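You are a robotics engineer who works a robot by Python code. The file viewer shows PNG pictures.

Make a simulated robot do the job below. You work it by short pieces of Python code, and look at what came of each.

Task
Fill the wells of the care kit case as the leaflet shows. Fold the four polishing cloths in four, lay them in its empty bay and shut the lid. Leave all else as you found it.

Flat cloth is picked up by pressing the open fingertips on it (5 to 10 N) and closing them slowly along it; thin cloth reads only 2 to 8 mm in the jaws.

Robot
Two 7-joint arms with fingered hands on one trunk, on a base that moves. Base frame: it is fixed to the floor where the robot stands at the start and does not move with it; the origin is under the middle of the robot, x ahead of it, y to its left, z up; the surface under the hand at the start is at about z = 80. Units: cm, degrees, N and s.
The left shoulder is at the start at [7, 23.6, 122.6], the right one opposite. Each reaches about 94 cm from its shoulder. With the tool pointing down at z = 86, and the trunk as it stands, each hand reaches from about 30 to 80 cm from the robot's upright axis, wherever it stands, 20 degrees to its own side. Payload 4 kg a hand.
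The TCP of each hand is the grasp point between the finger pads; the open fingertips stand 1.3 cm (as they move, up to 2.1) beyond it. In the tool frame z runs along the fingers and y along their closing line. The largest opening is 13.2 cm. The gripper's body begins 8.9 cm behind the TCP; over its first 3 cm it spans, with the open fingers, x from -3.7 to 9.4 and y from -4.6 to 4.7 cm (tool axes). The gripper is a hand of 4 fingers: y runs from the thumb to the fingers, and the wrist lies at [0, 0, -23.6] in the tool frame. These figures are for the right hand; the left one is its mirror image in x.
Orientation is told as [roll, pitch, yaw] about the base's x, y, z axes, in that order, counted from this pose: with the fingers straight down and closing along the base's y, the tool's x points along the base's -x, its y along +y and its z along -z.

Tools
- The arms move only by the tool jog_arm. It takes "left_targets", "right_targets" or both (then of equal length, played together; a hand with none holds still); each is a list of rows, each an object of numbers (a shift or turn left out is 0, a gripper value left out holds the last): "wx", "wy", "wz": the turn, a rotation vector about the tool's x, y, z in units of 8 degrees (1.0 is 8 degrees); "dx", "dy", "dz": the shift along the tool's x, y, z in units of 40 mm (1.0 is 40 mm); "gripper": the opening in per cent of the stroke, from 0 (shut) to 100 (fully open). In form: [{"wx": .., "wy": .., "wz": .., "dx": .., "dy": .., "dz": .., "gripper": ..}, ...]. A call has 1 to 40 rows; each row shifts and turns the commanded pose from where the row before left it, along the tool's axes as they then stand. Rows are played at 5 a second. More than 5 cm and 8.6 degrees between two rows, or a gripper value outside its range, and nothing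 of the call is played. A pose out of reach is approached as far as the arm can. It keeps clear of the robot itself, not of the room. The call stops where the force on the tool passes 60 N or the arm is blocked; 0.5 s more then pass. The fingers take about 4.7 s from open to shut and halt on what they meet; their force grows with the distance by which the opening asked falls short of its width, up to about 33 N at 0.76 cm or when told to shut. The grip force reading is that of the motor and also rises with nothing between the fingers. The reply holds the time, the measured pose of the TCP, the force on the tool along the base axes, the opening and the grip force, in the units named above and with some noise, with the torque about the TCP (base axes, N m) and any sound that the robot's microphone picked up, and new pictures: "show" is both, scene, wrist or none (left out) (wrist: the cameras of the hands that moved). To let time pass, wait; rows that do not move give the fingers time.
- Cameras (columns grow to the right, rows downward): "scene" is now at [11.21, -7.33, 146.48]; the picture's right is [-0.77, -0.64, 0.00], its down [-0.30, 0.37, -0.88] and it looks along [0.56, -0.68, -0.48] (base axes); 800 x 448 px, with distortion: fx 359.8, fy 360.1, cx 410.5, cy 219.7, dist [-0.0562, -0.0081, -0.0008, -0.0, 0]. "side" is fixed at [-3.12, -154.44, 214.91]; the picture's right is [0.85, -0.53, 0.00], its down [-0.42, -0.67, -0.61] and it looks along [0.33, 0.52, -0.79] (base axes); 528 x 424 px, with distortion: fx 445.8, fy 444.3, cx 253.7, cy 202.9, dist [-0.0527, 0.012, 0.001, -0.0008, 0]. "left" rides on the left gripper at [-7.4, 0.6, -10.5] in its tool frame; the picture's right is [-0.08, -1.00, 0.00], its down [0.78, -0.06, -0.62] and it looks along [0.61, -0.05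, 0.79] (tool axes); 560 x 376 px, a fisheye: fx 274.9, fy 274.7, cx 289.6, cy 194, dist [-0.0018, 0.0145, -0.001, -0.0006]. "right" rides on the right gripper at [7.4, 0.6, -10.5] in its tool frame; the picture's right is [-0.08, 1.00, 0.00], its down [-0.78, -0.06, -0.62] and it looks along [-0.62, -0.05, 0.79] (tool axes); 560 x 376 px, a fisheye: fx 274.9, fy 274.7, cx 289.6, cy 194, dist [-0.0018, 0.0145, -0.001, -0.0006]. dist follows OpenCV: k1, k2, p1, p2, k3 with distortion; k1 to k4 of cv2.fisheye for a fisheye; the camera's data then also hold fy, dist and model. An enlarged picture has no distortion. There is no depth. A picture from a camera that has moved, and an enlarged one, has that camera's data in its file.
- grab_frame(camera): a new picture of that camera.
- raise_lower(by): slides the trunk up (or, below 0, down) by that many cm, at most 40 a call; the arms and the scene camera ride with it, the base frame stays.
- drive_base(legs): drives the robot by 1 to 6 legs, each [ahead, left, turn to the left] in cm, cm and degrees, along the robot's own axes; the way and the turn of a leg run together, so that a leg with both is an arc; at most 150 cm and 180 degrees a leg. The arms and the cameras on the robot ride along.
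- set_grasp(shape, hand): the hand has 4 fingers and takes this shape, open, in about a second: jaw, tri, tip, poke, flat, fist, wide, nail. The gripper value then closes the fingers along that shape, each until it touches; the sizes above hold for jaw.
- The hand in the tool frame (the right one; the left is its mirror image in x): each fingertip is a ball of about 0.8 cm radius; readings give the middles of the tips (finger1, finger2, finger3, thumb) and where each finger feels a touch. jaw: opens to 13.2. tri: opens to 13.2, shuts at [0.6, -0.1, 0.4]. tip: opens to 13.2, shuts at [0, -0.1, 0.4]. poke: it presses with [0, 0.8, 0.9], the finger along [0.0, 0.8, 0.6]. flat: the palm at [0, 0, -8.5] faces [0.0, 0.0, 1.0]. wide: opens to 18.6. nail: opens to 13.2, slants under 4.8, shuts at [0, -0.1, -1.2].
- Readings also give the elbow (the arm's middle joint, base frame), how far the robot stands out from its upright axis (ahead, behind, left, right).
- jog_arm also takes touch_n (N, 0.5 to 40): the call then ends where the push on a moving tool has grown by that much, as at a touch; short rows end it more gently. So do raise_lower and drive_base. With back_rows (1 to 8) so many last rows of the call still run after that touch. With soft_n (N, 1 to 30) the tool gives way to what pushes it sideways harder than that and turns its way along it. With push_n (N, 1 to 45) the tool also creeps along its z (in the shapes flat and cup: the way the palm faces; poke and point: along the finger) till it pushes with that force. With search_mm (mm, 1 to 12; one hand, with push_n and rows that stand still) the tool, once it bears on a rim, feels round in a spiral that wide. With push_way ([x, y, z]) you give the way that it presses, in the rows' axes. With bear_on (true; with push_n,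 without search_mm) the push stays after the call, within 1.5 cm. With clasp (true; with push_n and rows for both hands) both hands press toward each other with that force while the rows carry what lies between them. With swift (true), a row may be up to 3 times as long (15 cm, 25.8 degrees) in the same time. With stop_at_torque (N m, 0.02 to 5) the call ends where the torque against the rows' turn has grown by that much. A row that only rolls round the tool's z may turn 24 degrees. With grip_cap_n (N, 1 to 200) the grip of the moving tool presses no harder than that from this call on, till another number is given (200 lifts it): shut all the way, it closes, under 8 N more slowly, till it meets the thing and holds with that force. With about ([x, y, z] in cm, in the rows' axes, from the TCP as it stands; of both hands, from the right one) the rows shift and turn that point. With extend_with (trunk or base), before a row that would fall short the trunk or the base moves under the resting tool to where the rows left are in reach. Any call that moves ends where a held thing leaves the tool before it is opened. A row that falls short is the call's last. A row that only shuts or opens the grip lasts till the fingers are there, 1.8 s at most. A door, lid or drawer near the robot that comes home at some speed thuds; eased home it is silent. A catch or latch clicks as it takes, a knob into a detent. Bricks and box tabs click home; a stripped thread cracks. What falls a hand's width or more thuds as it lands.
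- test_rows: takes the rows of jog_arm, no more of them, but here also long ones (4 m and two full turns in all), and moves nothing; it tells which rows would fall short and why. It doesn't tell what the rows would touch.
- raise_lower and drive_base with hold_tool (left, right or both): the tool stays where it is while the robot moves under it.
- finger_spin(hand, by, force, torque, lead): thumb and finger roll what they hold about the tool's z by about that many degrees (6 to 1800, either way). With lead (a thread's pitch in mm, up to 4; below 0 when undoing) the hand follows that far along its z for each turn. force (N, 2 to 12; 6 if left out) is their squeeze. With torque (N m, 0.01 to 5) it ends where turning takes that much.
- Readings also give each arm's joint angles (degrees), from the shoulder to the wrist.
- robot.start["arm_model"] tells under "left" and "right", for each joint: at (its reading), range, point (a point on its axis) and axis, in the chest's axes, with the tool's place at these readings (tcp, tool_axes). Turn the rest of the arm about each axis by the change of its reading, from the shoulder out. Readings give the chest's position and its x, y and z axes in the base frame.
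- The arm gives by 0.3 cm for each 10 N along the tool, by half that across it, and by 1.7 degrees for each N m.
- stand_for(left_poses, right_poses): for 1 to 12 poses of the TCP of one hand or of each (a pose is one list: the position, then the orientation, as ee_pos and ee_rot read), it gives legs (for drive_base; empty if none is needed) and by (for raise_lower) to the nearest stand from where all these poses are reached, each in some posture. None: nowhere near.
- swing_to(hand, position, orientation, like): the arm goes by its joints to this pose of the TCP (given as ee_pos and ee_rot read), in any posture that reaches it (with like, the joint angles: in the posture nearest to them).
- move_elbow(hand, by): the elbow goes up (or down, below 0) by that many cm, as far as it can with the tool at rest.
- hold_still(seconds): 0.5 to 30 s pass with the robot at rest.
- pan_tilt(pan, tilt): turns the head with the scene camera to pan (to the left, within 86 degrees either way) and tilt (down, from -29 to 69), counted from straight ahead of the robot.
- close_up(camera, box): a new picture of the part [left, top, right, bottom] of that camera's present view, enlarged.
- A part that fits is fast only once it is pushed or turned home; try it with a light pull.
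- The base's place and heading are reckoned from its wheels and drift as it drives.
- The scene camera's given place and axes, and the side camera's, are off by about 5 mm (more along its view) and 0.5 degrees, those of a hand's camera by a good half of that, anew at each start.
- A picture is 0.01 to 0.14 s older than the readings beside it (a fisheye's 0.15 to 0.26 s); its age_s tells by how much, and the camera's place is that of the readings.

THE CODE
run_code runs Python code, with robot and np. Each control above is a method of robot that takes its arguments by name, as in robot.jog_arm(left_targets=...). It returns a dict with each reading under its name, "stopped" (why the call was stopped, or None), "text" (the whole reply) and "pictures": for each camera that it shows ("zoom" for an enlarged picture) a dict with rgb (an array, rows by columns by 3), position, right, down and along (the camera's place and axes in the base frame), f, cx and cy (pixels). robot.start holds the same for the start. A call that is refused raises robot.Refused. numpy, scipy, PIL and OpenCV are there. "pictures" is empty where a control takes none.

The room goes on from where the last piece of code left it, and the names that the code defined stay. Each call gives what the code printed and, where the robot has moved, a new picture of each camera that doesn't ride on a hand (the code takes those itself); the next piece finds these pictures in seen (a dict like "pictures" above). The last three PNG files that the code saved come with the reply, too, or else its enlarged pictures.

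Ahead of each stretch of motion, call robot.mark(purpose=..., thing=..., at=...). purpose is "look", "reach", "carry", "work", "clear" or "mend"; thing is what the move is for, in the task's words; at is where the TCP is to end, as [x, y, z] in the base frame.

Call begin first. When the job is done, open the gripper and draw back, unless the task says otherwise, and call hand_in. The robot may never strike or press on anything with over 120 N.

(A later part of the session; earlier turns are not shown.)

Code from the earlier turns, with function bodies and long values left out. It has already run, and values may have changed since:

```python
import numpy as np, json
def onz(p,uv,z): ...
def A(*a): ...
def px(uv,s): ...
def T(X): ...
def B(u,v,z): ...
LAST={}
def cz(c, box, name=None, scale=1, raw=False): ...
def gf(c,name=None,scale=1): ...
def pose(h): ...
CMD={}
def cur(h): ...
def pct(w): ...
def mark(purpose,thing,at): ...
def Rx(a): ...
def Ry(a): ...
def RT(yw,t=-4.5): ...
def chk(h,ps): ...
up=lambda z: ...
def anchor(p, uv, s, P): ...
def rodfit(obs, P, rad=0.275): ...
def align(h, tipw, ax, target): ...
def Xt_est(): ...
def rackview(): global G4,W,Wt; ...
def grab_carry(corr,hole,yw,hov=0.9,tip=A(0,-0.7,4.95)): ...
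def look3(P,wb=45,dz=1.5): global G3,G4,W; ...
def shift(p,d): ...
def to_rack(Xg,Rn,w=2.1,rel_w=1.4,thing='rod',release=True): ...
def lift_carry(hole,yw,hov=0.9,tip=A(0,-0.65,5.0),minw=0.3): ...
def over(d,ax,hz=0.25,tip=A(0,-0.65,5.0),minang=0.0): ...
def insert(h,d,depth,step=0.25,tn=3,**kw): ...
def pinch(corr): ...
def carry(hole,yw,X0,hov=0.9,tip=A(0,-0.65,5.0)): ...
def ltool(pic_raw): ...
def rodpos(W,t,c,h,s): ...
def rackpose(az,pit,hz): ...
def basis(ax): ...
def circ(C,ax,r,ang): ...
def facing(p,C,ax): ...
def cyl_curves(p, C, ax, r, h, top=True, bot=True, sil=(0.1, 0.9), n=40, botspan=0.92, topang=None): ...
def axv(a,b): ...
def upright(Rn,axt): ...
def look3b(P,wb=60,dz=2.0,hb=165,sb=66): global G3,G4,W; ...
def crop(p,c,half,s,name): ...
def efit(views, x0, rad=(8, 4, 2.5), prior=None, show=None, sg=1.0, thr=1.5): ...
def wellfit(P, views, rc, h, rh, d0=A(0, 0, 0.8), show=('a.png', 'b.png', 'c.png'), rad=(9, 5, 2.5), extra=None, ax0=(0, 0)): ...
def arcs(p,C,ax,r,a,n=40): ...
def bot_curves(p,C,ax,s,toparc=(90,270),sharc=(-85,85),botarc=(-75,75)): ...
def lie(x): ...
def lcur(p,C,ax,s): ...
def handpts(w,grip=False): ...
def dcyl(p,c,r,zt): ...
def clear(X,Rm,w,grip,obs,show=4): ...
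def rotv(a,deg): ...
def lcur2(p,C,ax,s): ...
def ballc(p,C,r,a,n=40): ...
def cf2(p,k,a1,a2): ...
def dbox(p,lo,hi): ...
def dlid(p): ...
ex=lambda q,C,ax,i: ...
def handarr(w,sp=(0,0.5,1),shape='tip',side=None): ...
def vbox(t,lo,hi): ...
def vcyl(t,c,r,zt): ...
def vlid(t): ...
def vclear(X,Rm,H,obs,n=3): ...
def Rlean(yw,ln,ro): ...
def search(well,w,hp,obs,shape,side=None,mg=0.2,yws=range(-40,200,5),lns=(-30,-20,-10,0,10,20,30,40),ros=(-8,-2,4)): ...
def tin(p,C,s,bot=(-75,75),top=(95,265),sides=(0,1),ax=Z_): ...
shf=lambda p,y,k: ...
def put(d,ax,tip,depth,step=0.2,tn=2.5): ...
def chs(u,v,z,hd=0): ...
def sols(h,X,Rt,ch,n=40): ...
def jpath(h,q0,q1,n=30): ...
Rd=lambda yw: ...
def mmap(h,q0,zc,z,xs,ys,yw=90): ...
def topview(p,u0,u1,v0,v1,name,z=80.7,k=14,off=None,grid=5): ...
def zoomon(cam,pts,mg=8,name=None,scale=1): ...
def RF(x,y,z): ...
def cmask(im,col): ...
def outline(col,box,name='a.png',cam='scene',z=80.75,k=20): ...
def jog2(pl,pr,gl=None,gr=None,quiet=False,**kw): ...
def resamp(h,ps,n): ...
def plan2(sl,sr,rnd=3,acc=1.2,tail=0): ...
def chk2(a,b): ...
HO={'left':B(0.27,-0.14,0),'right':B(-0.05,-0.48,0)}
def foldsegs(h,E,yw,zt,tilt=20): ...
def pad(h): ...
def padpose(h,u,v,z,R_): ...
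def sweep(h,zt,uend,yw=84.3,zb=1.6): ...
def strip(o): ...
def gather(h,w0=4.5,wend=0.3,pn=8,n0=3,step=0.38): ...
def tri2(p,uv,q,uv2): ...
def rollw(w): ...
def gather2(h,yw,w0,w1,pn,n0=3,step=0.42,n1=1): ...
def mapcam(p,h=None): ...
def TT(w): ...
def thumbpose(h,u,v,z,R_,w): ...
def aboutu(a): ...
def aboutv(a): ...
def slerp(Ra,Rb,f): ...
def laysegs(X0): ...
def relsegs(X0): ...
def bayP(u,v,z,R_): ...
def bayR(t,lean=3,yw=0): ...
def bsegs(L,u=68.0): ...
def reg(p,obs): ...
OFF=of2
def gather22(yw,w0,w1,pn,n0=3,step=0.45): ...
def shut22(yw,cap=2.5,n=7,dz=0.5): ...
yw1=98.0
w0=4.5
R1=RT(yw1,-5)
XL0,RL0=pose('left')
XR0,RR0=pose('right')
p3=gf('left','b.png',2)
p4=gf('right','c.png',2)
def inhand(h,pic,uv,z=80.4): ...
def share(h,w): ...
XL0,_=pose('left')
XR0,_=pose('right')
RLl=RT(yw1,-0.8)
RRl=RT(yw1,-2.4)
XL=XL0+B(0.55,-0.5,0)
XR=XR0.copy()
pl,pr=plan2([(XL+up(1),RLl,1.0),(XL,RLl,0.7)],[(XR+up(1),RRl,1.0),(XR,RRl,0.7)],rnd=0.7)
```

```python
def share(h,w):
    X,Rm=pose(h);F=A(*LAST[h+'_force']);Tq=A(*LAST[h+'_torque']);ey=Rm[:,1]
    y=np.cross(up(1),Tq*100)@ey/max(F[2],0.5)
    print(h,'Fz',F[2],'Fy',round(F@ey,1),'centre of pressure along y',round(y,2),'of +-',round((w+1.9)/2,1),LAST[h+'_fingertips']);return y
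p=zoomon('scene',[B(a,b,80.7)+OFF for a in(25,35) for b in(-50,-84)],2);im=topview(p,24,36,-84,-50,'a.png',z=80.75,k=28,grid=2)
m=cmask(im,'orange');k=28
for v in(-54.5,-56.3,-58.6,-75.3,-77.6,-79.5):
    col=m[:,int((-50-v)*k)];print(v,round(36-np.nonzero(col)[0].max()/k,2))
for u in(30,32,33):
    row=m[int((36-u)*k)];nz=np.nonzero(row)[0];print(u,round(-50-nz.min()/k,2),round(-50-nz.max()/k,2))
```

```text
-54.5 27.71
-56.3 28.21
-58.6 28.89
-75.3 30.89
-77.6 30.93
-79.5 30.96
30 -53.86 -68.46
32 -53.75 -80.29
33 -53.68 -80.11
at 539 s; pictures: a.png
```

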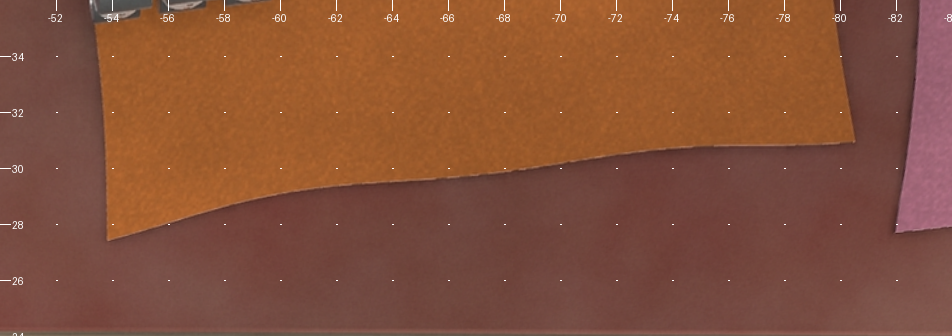

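```python
CMD.clear();XL0,RL0=pose('left');XR0,RR0=pose('right');yw1=97.0
RLl=RT(yw1,-1.8);RRl=RT(yw1,-3.0)
XL=B(30.05,-55.85,82.15)+OFF+HO['left'];XR=B(32.95,-77.5,82.2)+OFF+HO['right']
pl,pr=plan2([(XL0+up(3.2),RL0,1.5),(XL+up(2.6),RLl,2.0),(XL,RLl,0.9)],[(XR0+up(3.2),RR0,1.5),(XR+up(2.6),RRl,2.0),(XR,RRl,0.9)],rnd=1.5);print(len(pl),chk2(pl,pr))
mark('reach','orange polishing cloth',XL)
jog2(pl,pr)
mark('work','orange polishing cloth',XL)
n=14
jog2([(XL,RLl)]*n,[(XR,RRl)]*n,[None]*4+[pct(0.3)]+[None]*(n-5),push_n=8)
for h_ in('left','right'): share(h_,0.3)
p=zoomon('scene',[B(a,b,80.7)+OFF for a in(24,56) for b in(-48,-84)],2,'a.png')
p3=gf('left','b.png',2);p4=gf('right','c.png',2)
```

```text
12 True
t=541.7 stopped=None
 left T=[ 30.26 -56.78  81.96] rot=[ 2.   -0.2  97.13] F=[-0.6   0.23  0.3 ] w=4.54 gf=0.1 q=[  78   -1 -116  105  -67  -16   22]
 right T=[ 32.81 -78.89  81.89] rot=[ 3.6   0.   97.43] F=[0.29 0.41 0.4 ] w=4.48 gf=0.1 q=[  84   52 -125  122  -58  -20  -33]
 left joints allow a turn about the tool's z of: [210.0, -150.0]
 right joints allow a turn about the tool's z of: [210.0, -140.0]
t=545.4 stopped=stopped in row 5 (right hand): the held thing left the tool; the commanded pose is now the measured one
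 left T=[ 30.35 -56.83  81.71] rot=[ 1.7  -0.2  97.03] F=[-0.53  0.36  1.3 ] w=0.54 gf=2.9 q=[  78   -1 -116  104  -67  -17   22]
 right T=[ 32.69 -78.94  81.58] rot=[ 3.5   0.   97.43] F=[-0.98  0.11  5.3 ] w=0.13 gf=0.0 q=[  83   52 -125  121  -58  -21  -34]
 left joints allow a turn about the tool's z of: [210.0, -150.0]
 right joints allow a turn about the tool's z of: [210.0, -140.0]
 stopped in row 5 (right hand): the held thing left the tool; the commanded pose is now the measured one
left Fz 1.3 Fy 0.5 centre of pressure along y -9.49 of +- 1.1 [[-2.32, 1.04, 0.49], [0.09, 0.99, 0.47], [2.28, 0.91, 0.54], [0.04, -1.24, 0.33]]
right Fz 5.3 Fy 1.3 centre of pressure along y -0.77 of +- 1.1 [[2.27, 1.03, 0.41], [0.05, 0.89, 0.47], [-2.35, 0.95, 0.47], [0.05, -0.93, 0.31]]
at 546 s; pictures: scene, side, a.png, b.png, c.png
```

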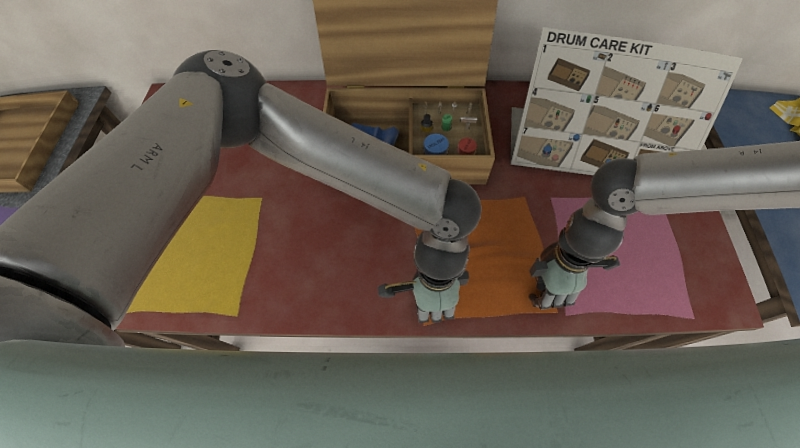

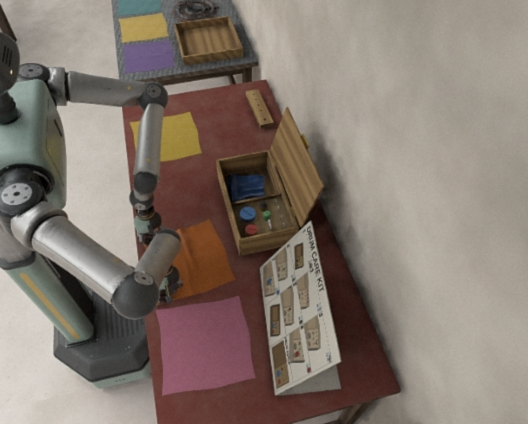

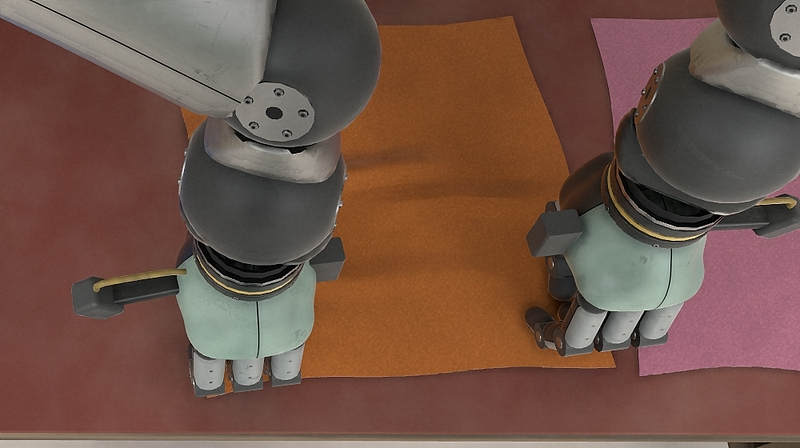

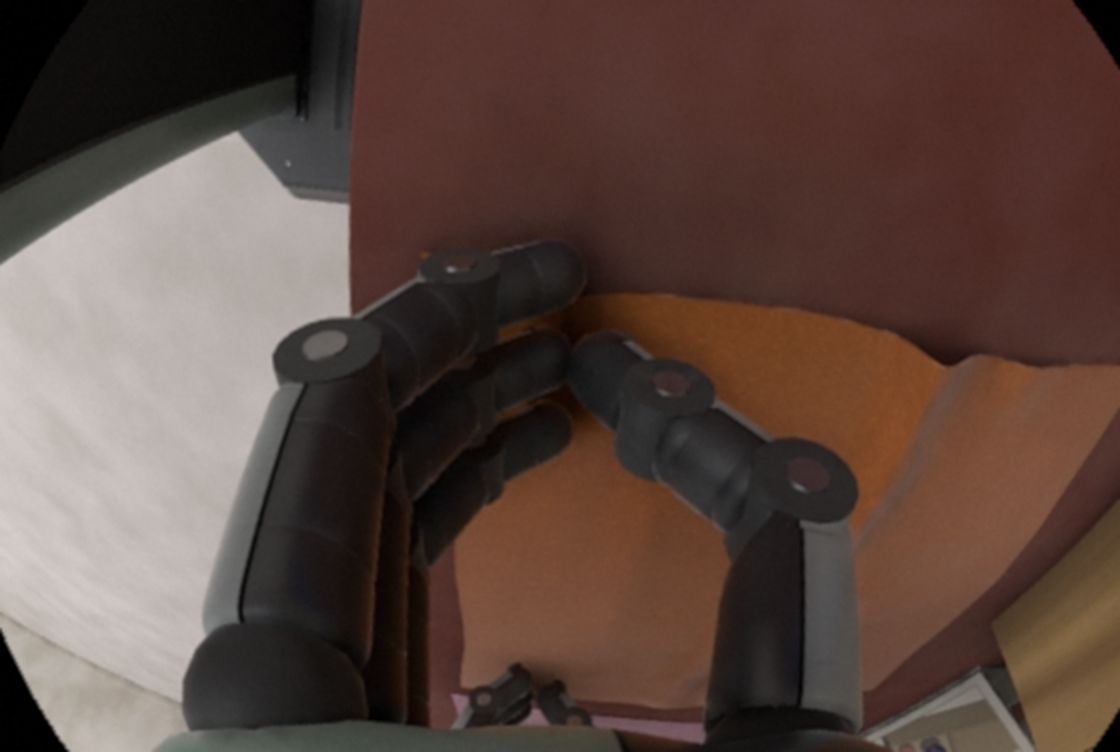

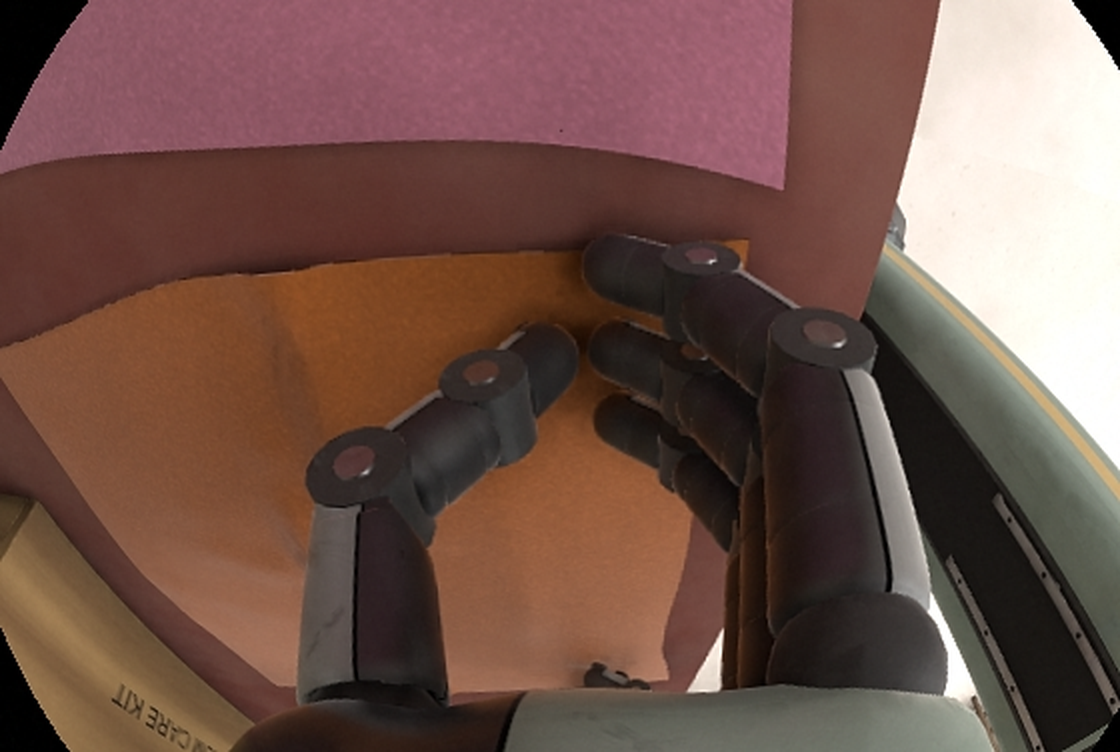

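```python
CMD.clear();XL0,RL0=pose('left');XR0,RR0=pose('right');yw1=98.0;w0=6.0
lev={'left':0.04,'right':0.19}
def Roff(yw,off,w): return RT(yw,-np.degrees(np.arctan(off/(w+1.9))))
RLl=Roff(yw1,lev['left'],w0);RRl=Roff(yw1,lev['right'],w0)
XL=B(39.0,-55.6,84.0)+OFF+HO['left'];XR=B(41.8,-75.9,84.0)+OFF+HO['right']
pl,pr=plan2([(XL0+up(2.5)+B(1,0,0),RL0,1.2),(XL,RLl,1.5)],[(XR0+up(2.5)+B(1,0,0),RR0,1.2),(XR,RRl,1.5)],rnd=1.0,tail=3);print(len(pl),chk2(pl,pr))
mark('mend','orange polishing cloth',XL)
jog2(pl,pr,[None,pct(w0)]+[None]*(len(pl)-2))
p=zoomon('scene',[B(a,b,80.7)+OFF for a in(24,56) for b in(-48,-84)],2,'a.png')
p3=gf('left','b.png',2);p4=gf('right','c.png',2)
```

```text
12 True
t=549.2 stopped=None
 left T=[ 39.32 -56.6   83.94] rot=[ 0.5  -0.2  98.13] F=[-0.16  0.16  0.5 ] w=5.95 gf=0.0 q=[  82    2 -113   95  -67  -10   12]
 right T=[ 41.76 -77.22  83.84] rot=[ 1.4   0.2  97.73] F=[-0.28  0.54  0.4 ] w=5.92 gf=0.2 q=[  87   46 -121  111  -60  -12  -35]
 left joints allow a turn about the tool's z of: [200.0, -160.0]
 right joints allow a turn about the tool's z of: [210.0, -140.0]
at 549 s; pictures: scene, side, a.png, b.png, c.png
```

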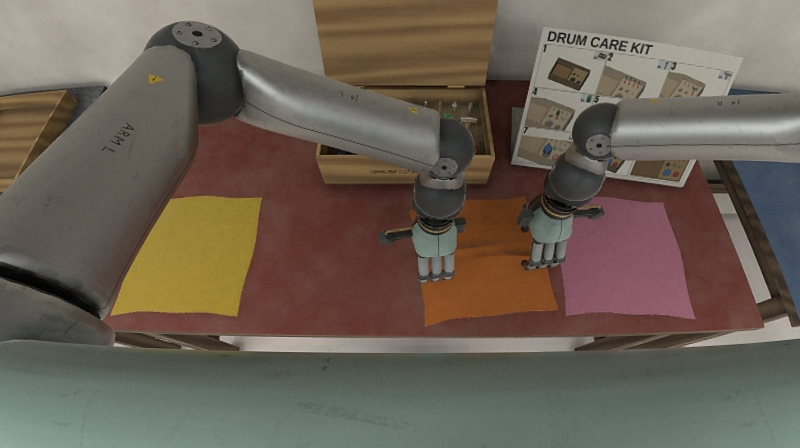

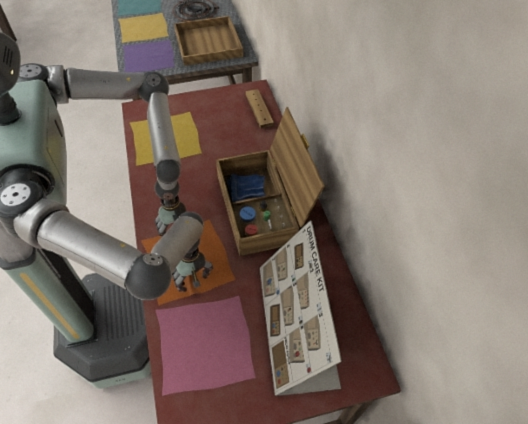

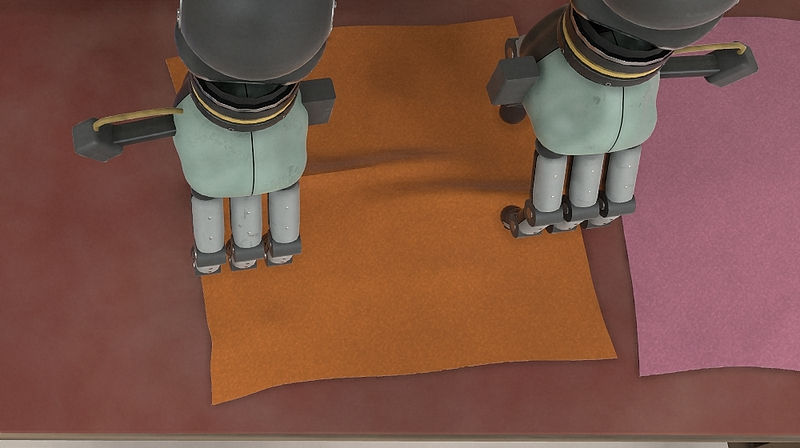

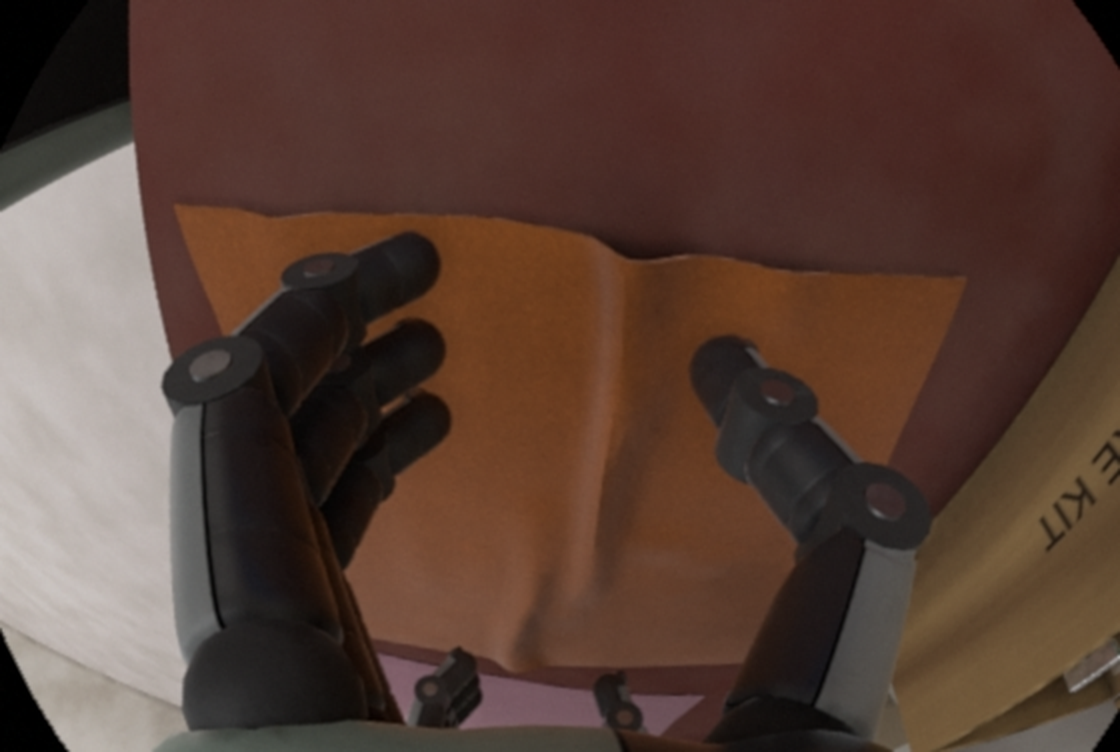

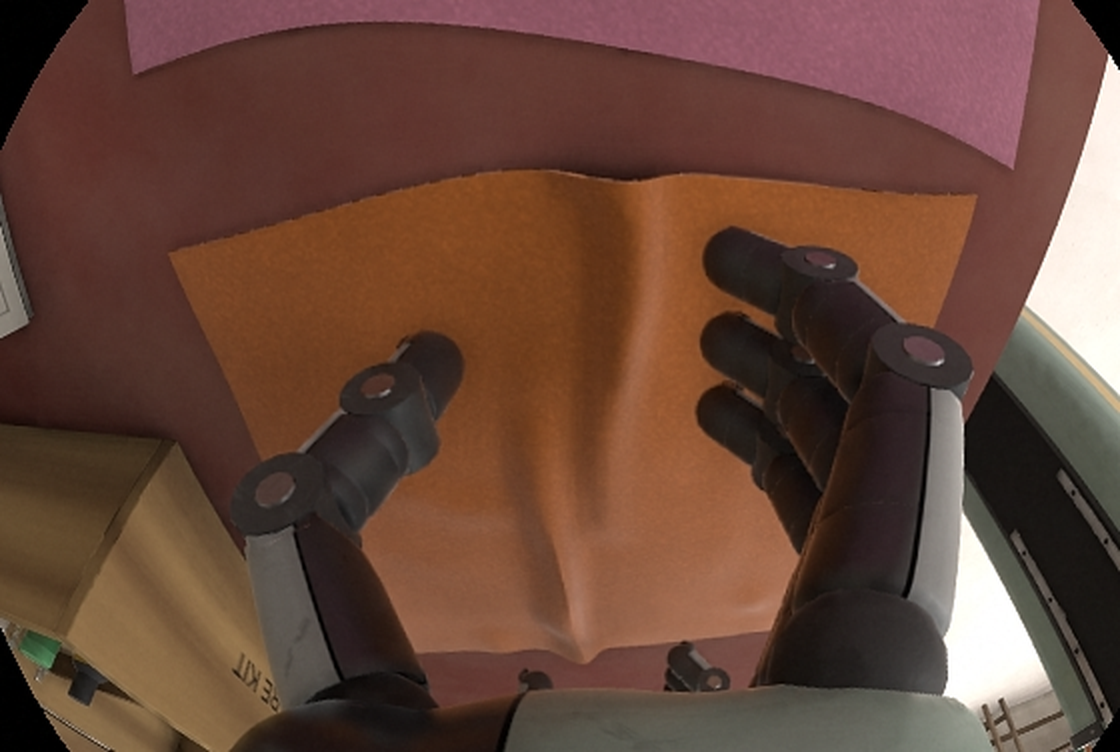

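```python
a=[inhand('left',p3,uv) for uv in((175,205),(210,300),(965,277),(925,380),(500,217),(800,271))];print(a)
b=[inhand('right',p4,uv) for uv in((977,196),(950,295),(169,253),(222,375),(760,178),(440,182))];print(b)
def atx0(P,Q): return P[1]+(Q[1]-P[1])*(0-P[0])/(Q[0]-P[0])
cl_=(atx0(a[0],a[1])+atx0(a[2],a[3]))/2;cr_=(atx0(b[0],b[1])+atx0(b[2],b[3]))/2;print(cl_,cr_)
TQ0={h_:(A(*LAST[h_+'_force']),A(*LAST[h_+'_torque'])) for h_ in('left','right')}
def share(h,w):
    X,Rm=pose(h);F=A(*LAST[h+'_force'])-TQ0[h][0];Tq=A(*LAST[h+'_torque'])-TQ0[h][1];ey=Rm[:,1]
    Tq=Tq-np.cross(Rm@A(0,0,0.0135),F)
    y=np.cross(up(1),Tq*100)@ey/max(F[2],0.5)
    print(h,'Fz',round(F[2],1),'Fy',round(F@ey,1),'centre of pressure y',round(y,2),'of +-',round((w+1.9)/2,1),LAST[h+'_fingertips']);return y
```

```text
[array([-2.91, 12.63]), array([ 0.56, 12.16]), array([ -2.45, -12.74]), array([  1.79, -13.06]), array([-2.38,  2.05]), array([-1.65, -6.62])]
[array([ 3.09, 13.16]), array([-0.6, 13. ]), array([  3.76, -13.  ]), array([ -1.21, -13.12]), array([3.44, 5.36]), array([ 4.08, -3.29])]
-0.3445277581425694 -0.03238422404344732
at 549 s; pictures: none, as the robot has not moved
```

```python
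XL0,_=cur('left');XR0,_=cur('right')
XL=XL0+B(0.1,-0.6,0);XL[2]=81.85;XR=XR0+B(-0.2,-0.3,0);XR[2]=81.85
pl,pr=plan2([(XL+up(1),RLl,1.0),(XL,RLl,0.7)],[(XR+up(1),RRl,1.0),(XR,RRl,0.7)],rnd=0.7)
mark('work','orange polishing cloth',XL)
jog2(pl,pr,quiet=True)
jog2([(XL,RLl)]*5,[(XR,RRl)]*5,push_n=8)
for h_ in('left','right'): share(h_,w0)
```

```text
t=551.8 stopped=None
 left T=[ 39.42 -57.25  81.66] rot=[ 0.2  -0.1  98.03] F=[-0.54  0.04  6.4 ] w=6.02 gf=0.0 q=[  80    0 -115   92  -65  -11    9]
 right T=[ 41.55 -77.53  81.62] rot=[ 0.8   0.2  97.73] F=[-0.7  -0.12  8.1 ] w=5.95 gf=0.0 q=[  84   46 -122  109  -58  -14  -38]
 left joints allow a turn about the tool's z of: [200.0, -170.0]
 right joints allow a turn about the tool's z of: [220.0, -140.0]
left Fz 5.9 Fy 0.4 centre of pressure y -2.27 of +- 4.0 [[-2.34, 3.82, 0.52], [0.03, 3.77, 0.52], [2.3, 3.89, 0.48], [0.12, -4.04, 0.17]]
right Fz 7.7 Fy 0.6 centre of pressure y -2.92 of +- 4.0 [[2.27, 3.77, 0.56], [-0.05, 3.83, 0.49], [-2.32, 3.72, 0.48], [-0.02, -3.85, 0.3]]
at 552 s; pictures: scene, side
```

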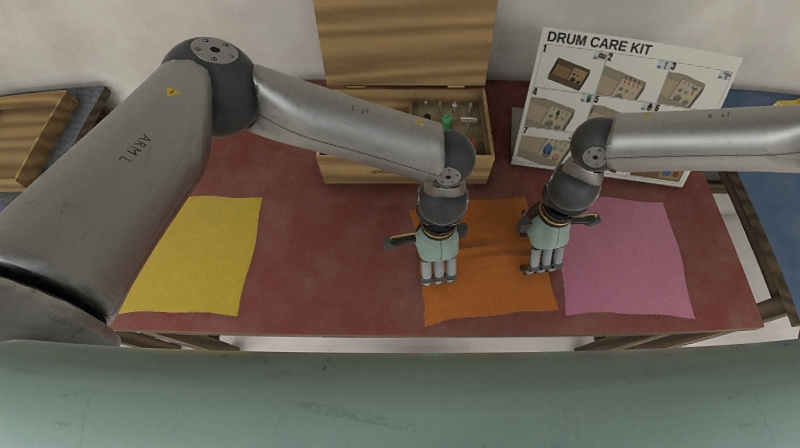

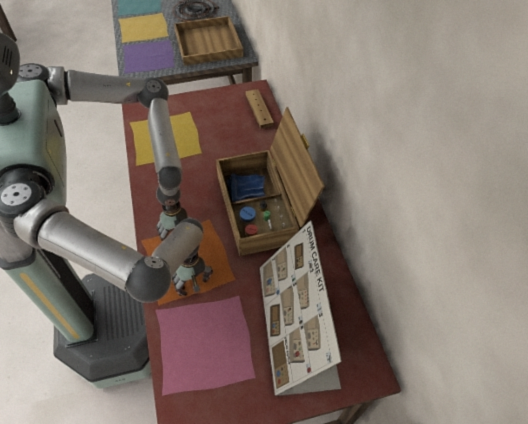

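```python
def fsweep(h,w0,W,b0,b1,wb,dz):
    X,Rm=pose(h);ey=Rm[:,1].copy();ey[2]=0;ey/=np.linalg.norm(ey);o=[];a0=np.degrees(np.arctan(b0/(w0+1.9)))
    for w in W:
        f=min(1,(w0-w)/wb);b=b0+(b1-b0)*f;o.append((X-ey*(w0-w)/2+up(dz*f),Rm@Rx(np.degrees(np.arctan(b/(w+1.9)))-a0)))
    return o
W=list(np.linspace(6,3.4,7)[1:])
pl=fsweep('left',6,W,0,0.25,1.7,0.12);pr=fsweep('right',6,W,0,0.25,1.7,0.16)
jog2(pl+[pl[-1]],pr+[pr[-1]],[pct(w) for w in W]+[None]);CMD.clear()
for h_ in('left','right'): share(h_,3.4)
p=zoomon('scene',[B(a,b,80.7)+OFF for a in(24,56) for b in(-48,-84)],2,'a.png')
p3=gf('left','b.png',2);p4=gf('right','c.png',2)
```

```text
t=553.7 stopped=None
 left T=[ 40.66 -57.06  81.77] rot=[-2.    0.3  97.93] F=[-0.09  0.29  7.4 ] w=3.49 gf=0.1 q=[  80    0 -115   91  -65  -12    9]
 right T=[ 42.97 -77.32  81.71] rot=[-1.3   0.   97.73] F=[-0.15  0.79  7.2 ] w=3.46 gf=0.1 q=[  84   46 -121  108  -56  -15  -39]
 left joints allow a turn about the tool's z of: [200.0, -170.0]
 right joints allow a turn about the tool's z of: [220.0, -140.0]
left Fz 6.9 Fy -0.3 centre of pressure y 1.35 of +- 2.6 [[-2.19, 2.48, 0.47], [-0.04, 2.51, 0.54], [2.33, 2.62, 0.47], [0.02, -2.67, 0.32]]
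right Fz 6.8 Fy -0.3 centre of pressure y 3.22 of +- 2.6 [[2.34, 2.45, 0.49], [-0.02, 2.64, 0.62], [-2.26, 2.63, 0.49], [-0.06, -2.55, 0.31]]
at 554 s; pictures: scene, side, a.png, b.png, c.png
```

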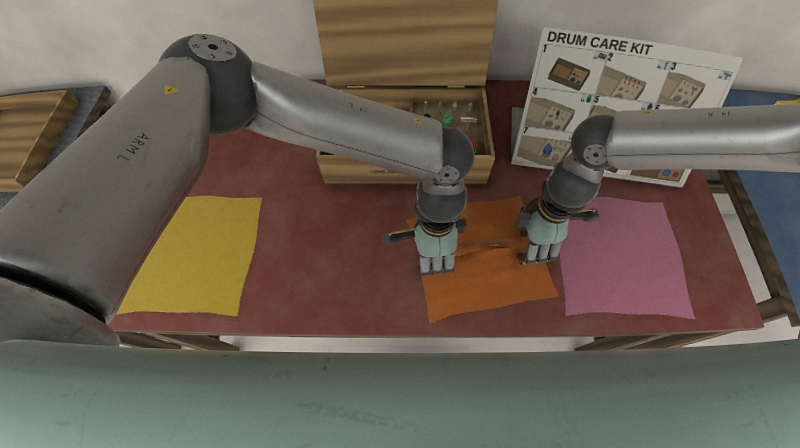

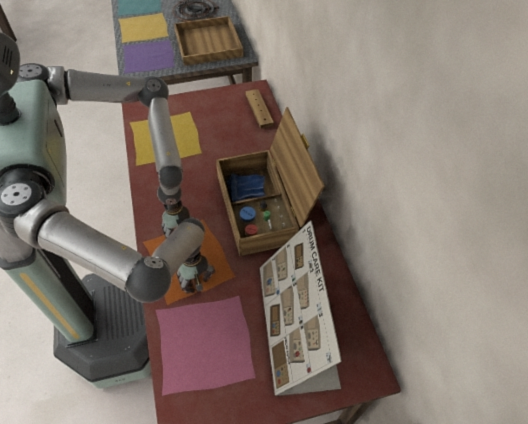

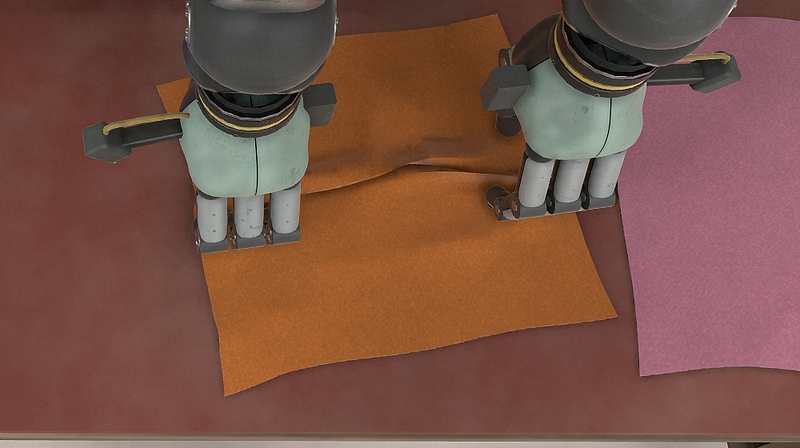

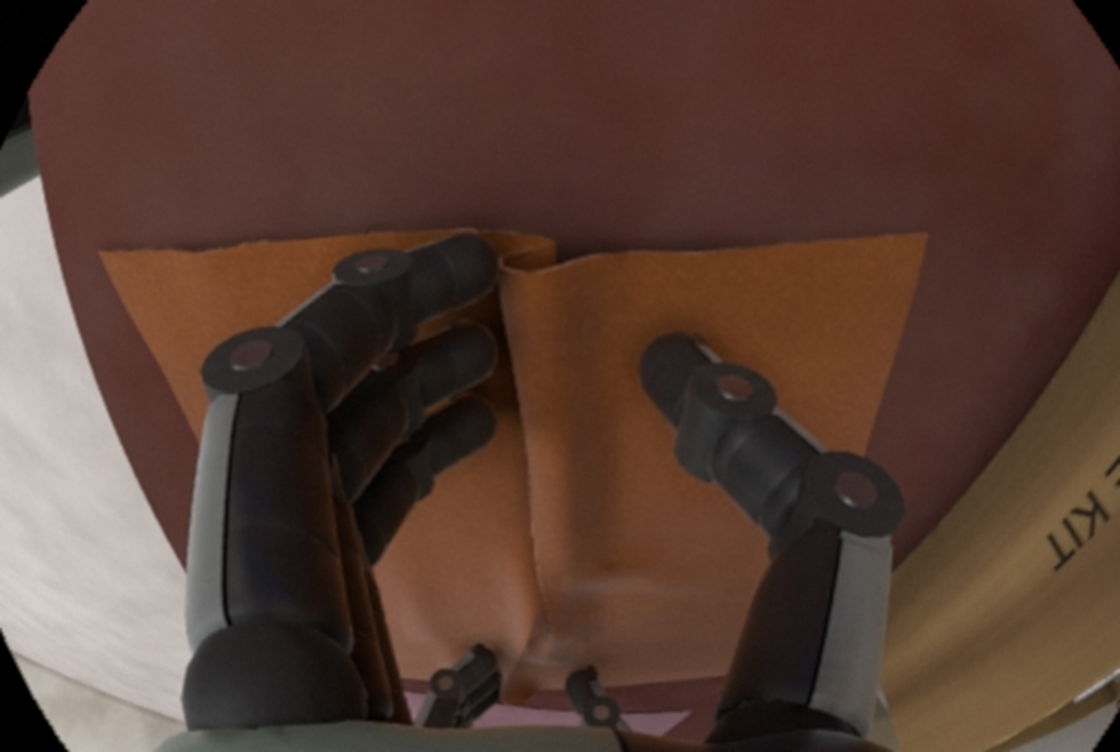

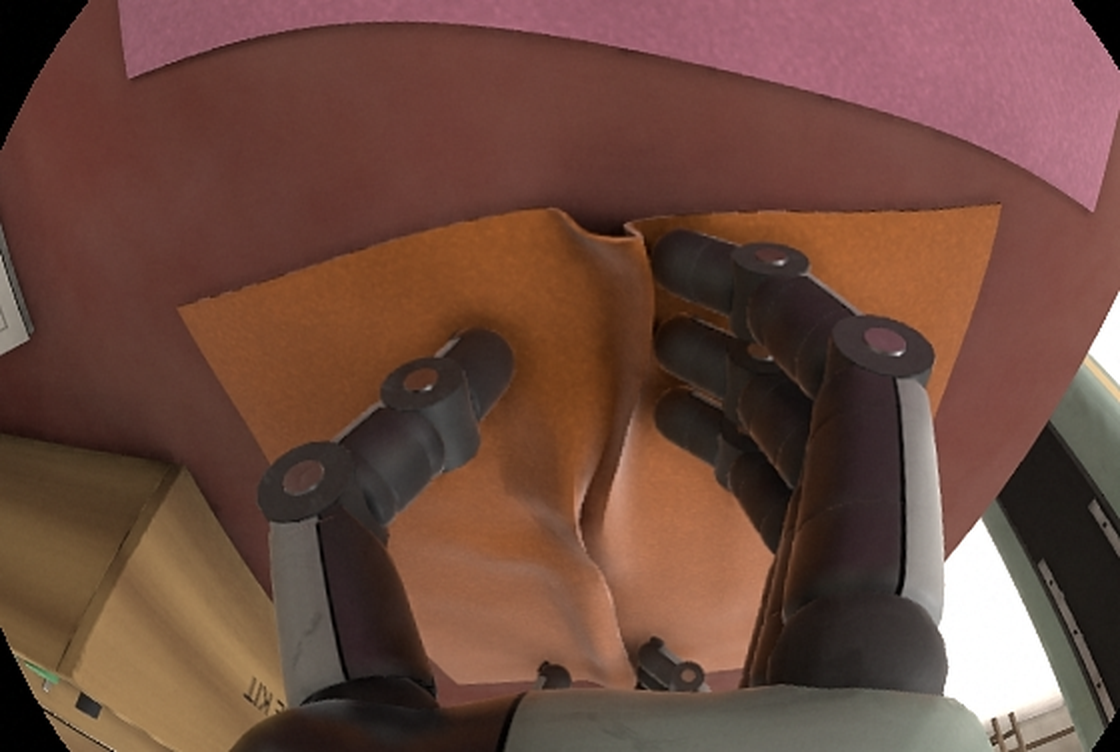

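```python
a=[inhand('left',p3,uv) for uv in((101,251),(165,370),(927,233),(893,360))];print(a)
b=[inhand('right',p4,uv) for uv in((1001,204),(972,310),(177,307),(240,410))];print(b)
print('L near',atx0(a[0],a[1]),'far',atx0(a[2],a[3]),'R near',atx0(b[0],b[1]),'far',atx0(b[2],b[3]))
q=cz('left',[220,100,370,250],'b.png',2);q=cz('right',[220,90,370,260],'c.png',2)
```

```text
[array([-2.68, 13.51]), array([ 1.56, 12.6 ]), array([-4.14, -9.28]), array([-0.  , -9.92])]
[array([ 3.79, 11.67]), array([ 0.42, 11.64]), array([  2.44, -12.21]), array([ -1.72, -11.72])]
L near 12.934811320754717 far -9.92 R near 11.63626112759644 far -11.922596153846154
at 554 s; pictures: b.png, c.png
```

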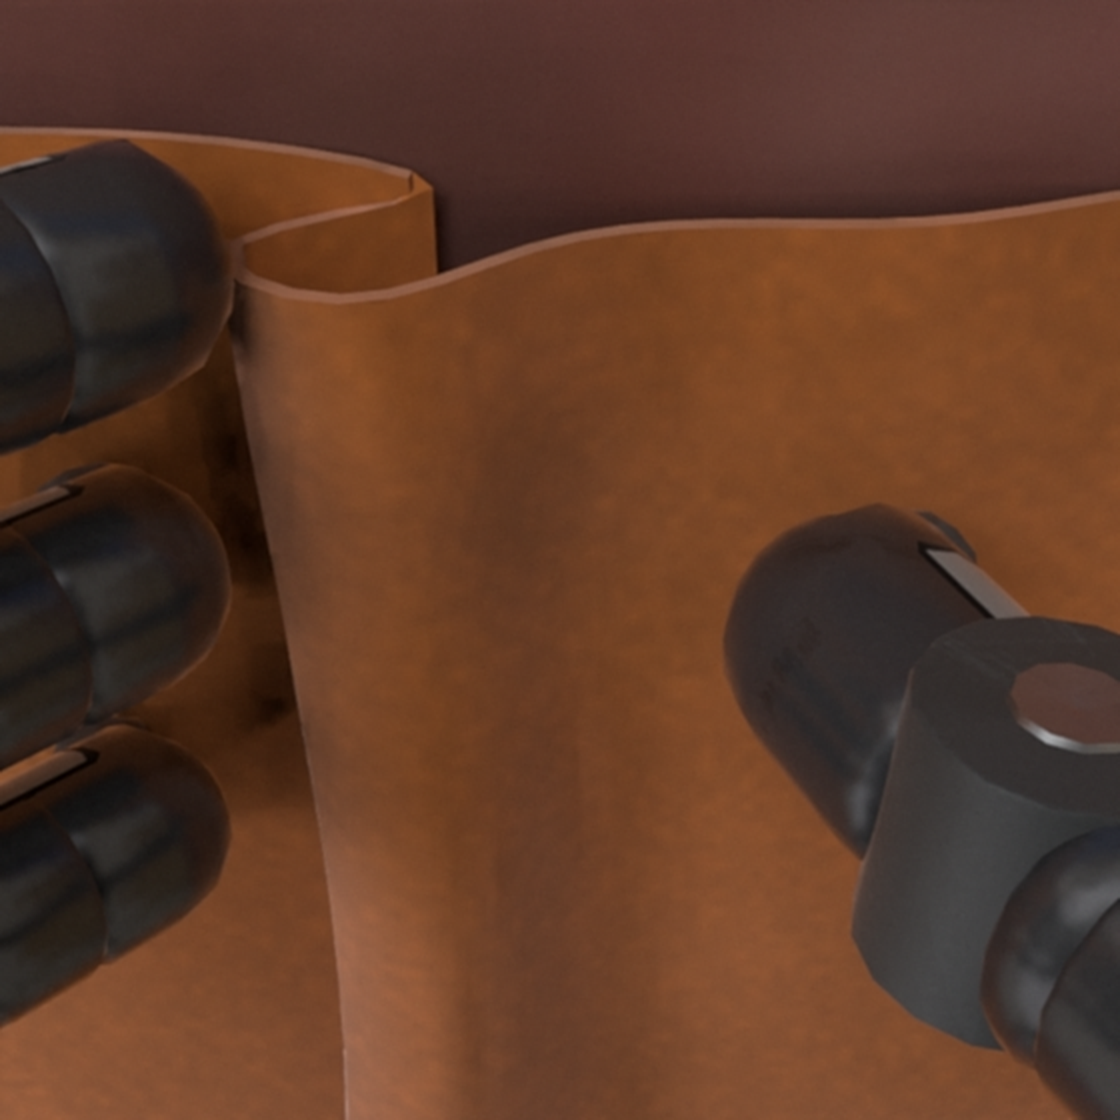

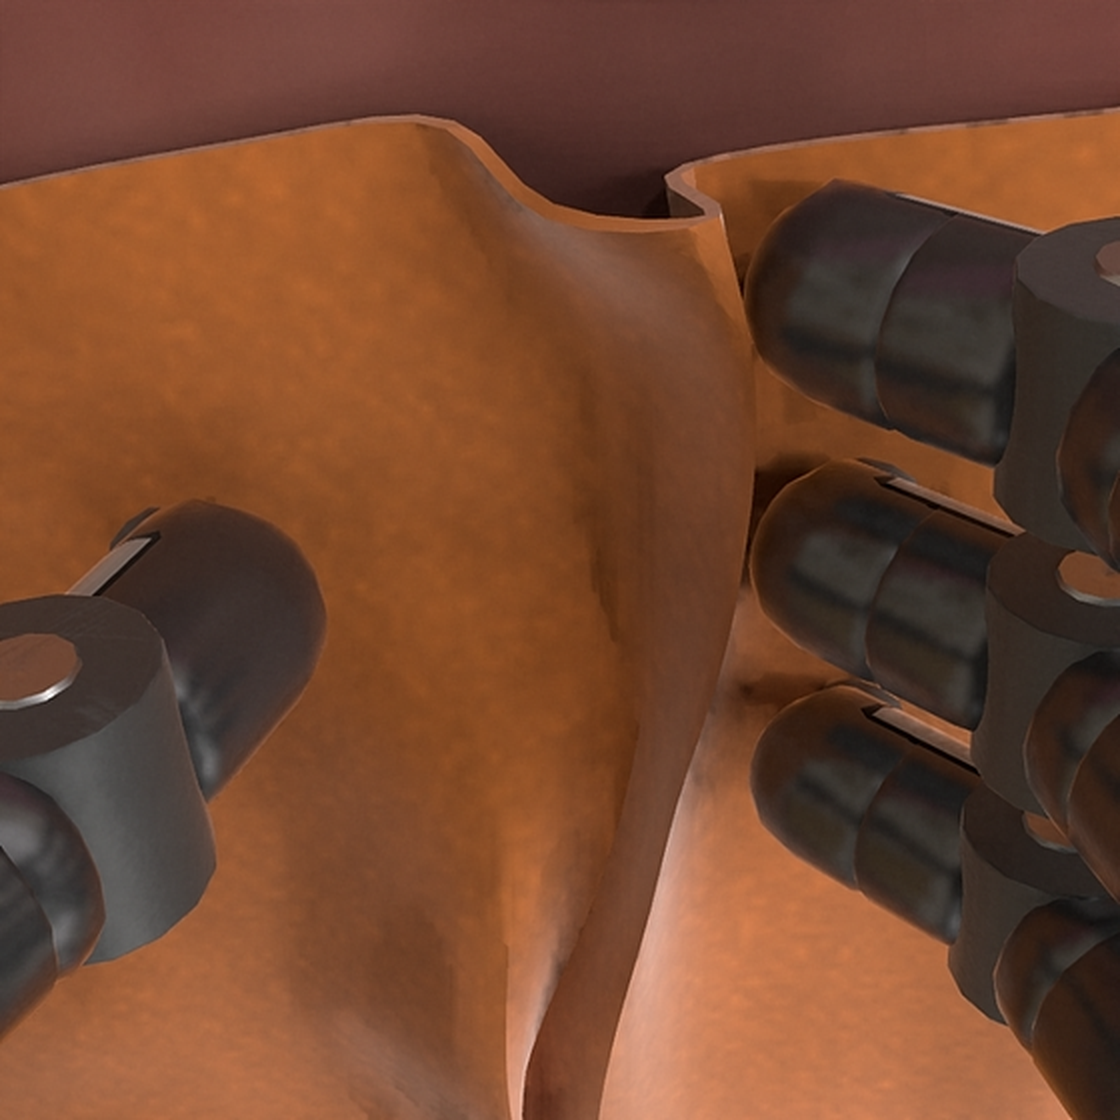

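```python
def steps(h,L):
    X,Rm=pose(h);ey=Rm[:,1].copy();ey[2]=0;ey/=np.linalg.norm(ey)
    return [(X+ey*dy+up(dz),Rm@Rx(a)) for dy,dz,a in L]
W=[3.1,2.7,2.3,1.9,1.5,1.1]
pl=steps('left',[(0.2,0.12,1.5),(0.4,0.15,1.8),(0.6,0.15,1.8),(0.8,0.12,0.0),(1.0,0.08,-1.8),(1.2,0.08,-2.5)])
pr=steps('right',[(0,0.0,-1.2),(0,0.0,-2.2),(0.0,0.0,-2.8),(0,0.0,-3.2),(0,0,-3.5),(0,0,-3.8)])
jog2(pl+[pl[-1]],pr+[pr[-1]],[pct(w) for w in W]+[None]);CMD.clear()
for h_ in('left','right'): share(h_,1.1)
p3=gf('left');p4=gf('right');q=cz('left',[220,100,370,250],'b.png',2);q=cz('right',[220,90,370,260],'c.png',2)
p=zoomon('scene',[B(a,b,80.7)+OFF for a in(24,56) for b in(-48,-84)],2,'a.png')
```

```text
t=555.6 stopped=None
 left T=[ 39.48 -57.2   81.68] rot=[ 0.3   0.   97.83] F=[-1.1   0.17  3.1 ] w=0.61 gf=8.8 q=[  80    0 -115   92  -65  -11    9]
 right T=[ 42.85 -77.31  81.56] rot=[ 2.7   0.1  97.73] F=[-0.34  0.42  3.7 ] w=0.74 gf=6.5 q=[  84   44 -121  105  -59  -10  -38]
 left joints allow a turn about the tool's z of: [200.0, -170.0]
 right joints allow a turn about the tool's z of: [220.0, -140.0]
left Fz 2.6 Fy 1.0 centre of pressure y -2.7 of +- 1.5 [[-2.25, 0.14, 0.08], [0.0, 1.19, 0.49], [2.29, -0.02, 0.08], [-0.01, 0.2, -0.51]]
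right Fz 3.3 Fy 0.2 centre of pressure y 3.12 of +- 1.5 [[2.28, 0.53, 0.19], [-0.03, 1.37, 0.57], [-2.28, 0.51, 0.31], [0.01, -0.19, -0.19]]
at 556 s; pictures: scene, side, b.png, c.png, a.png
```

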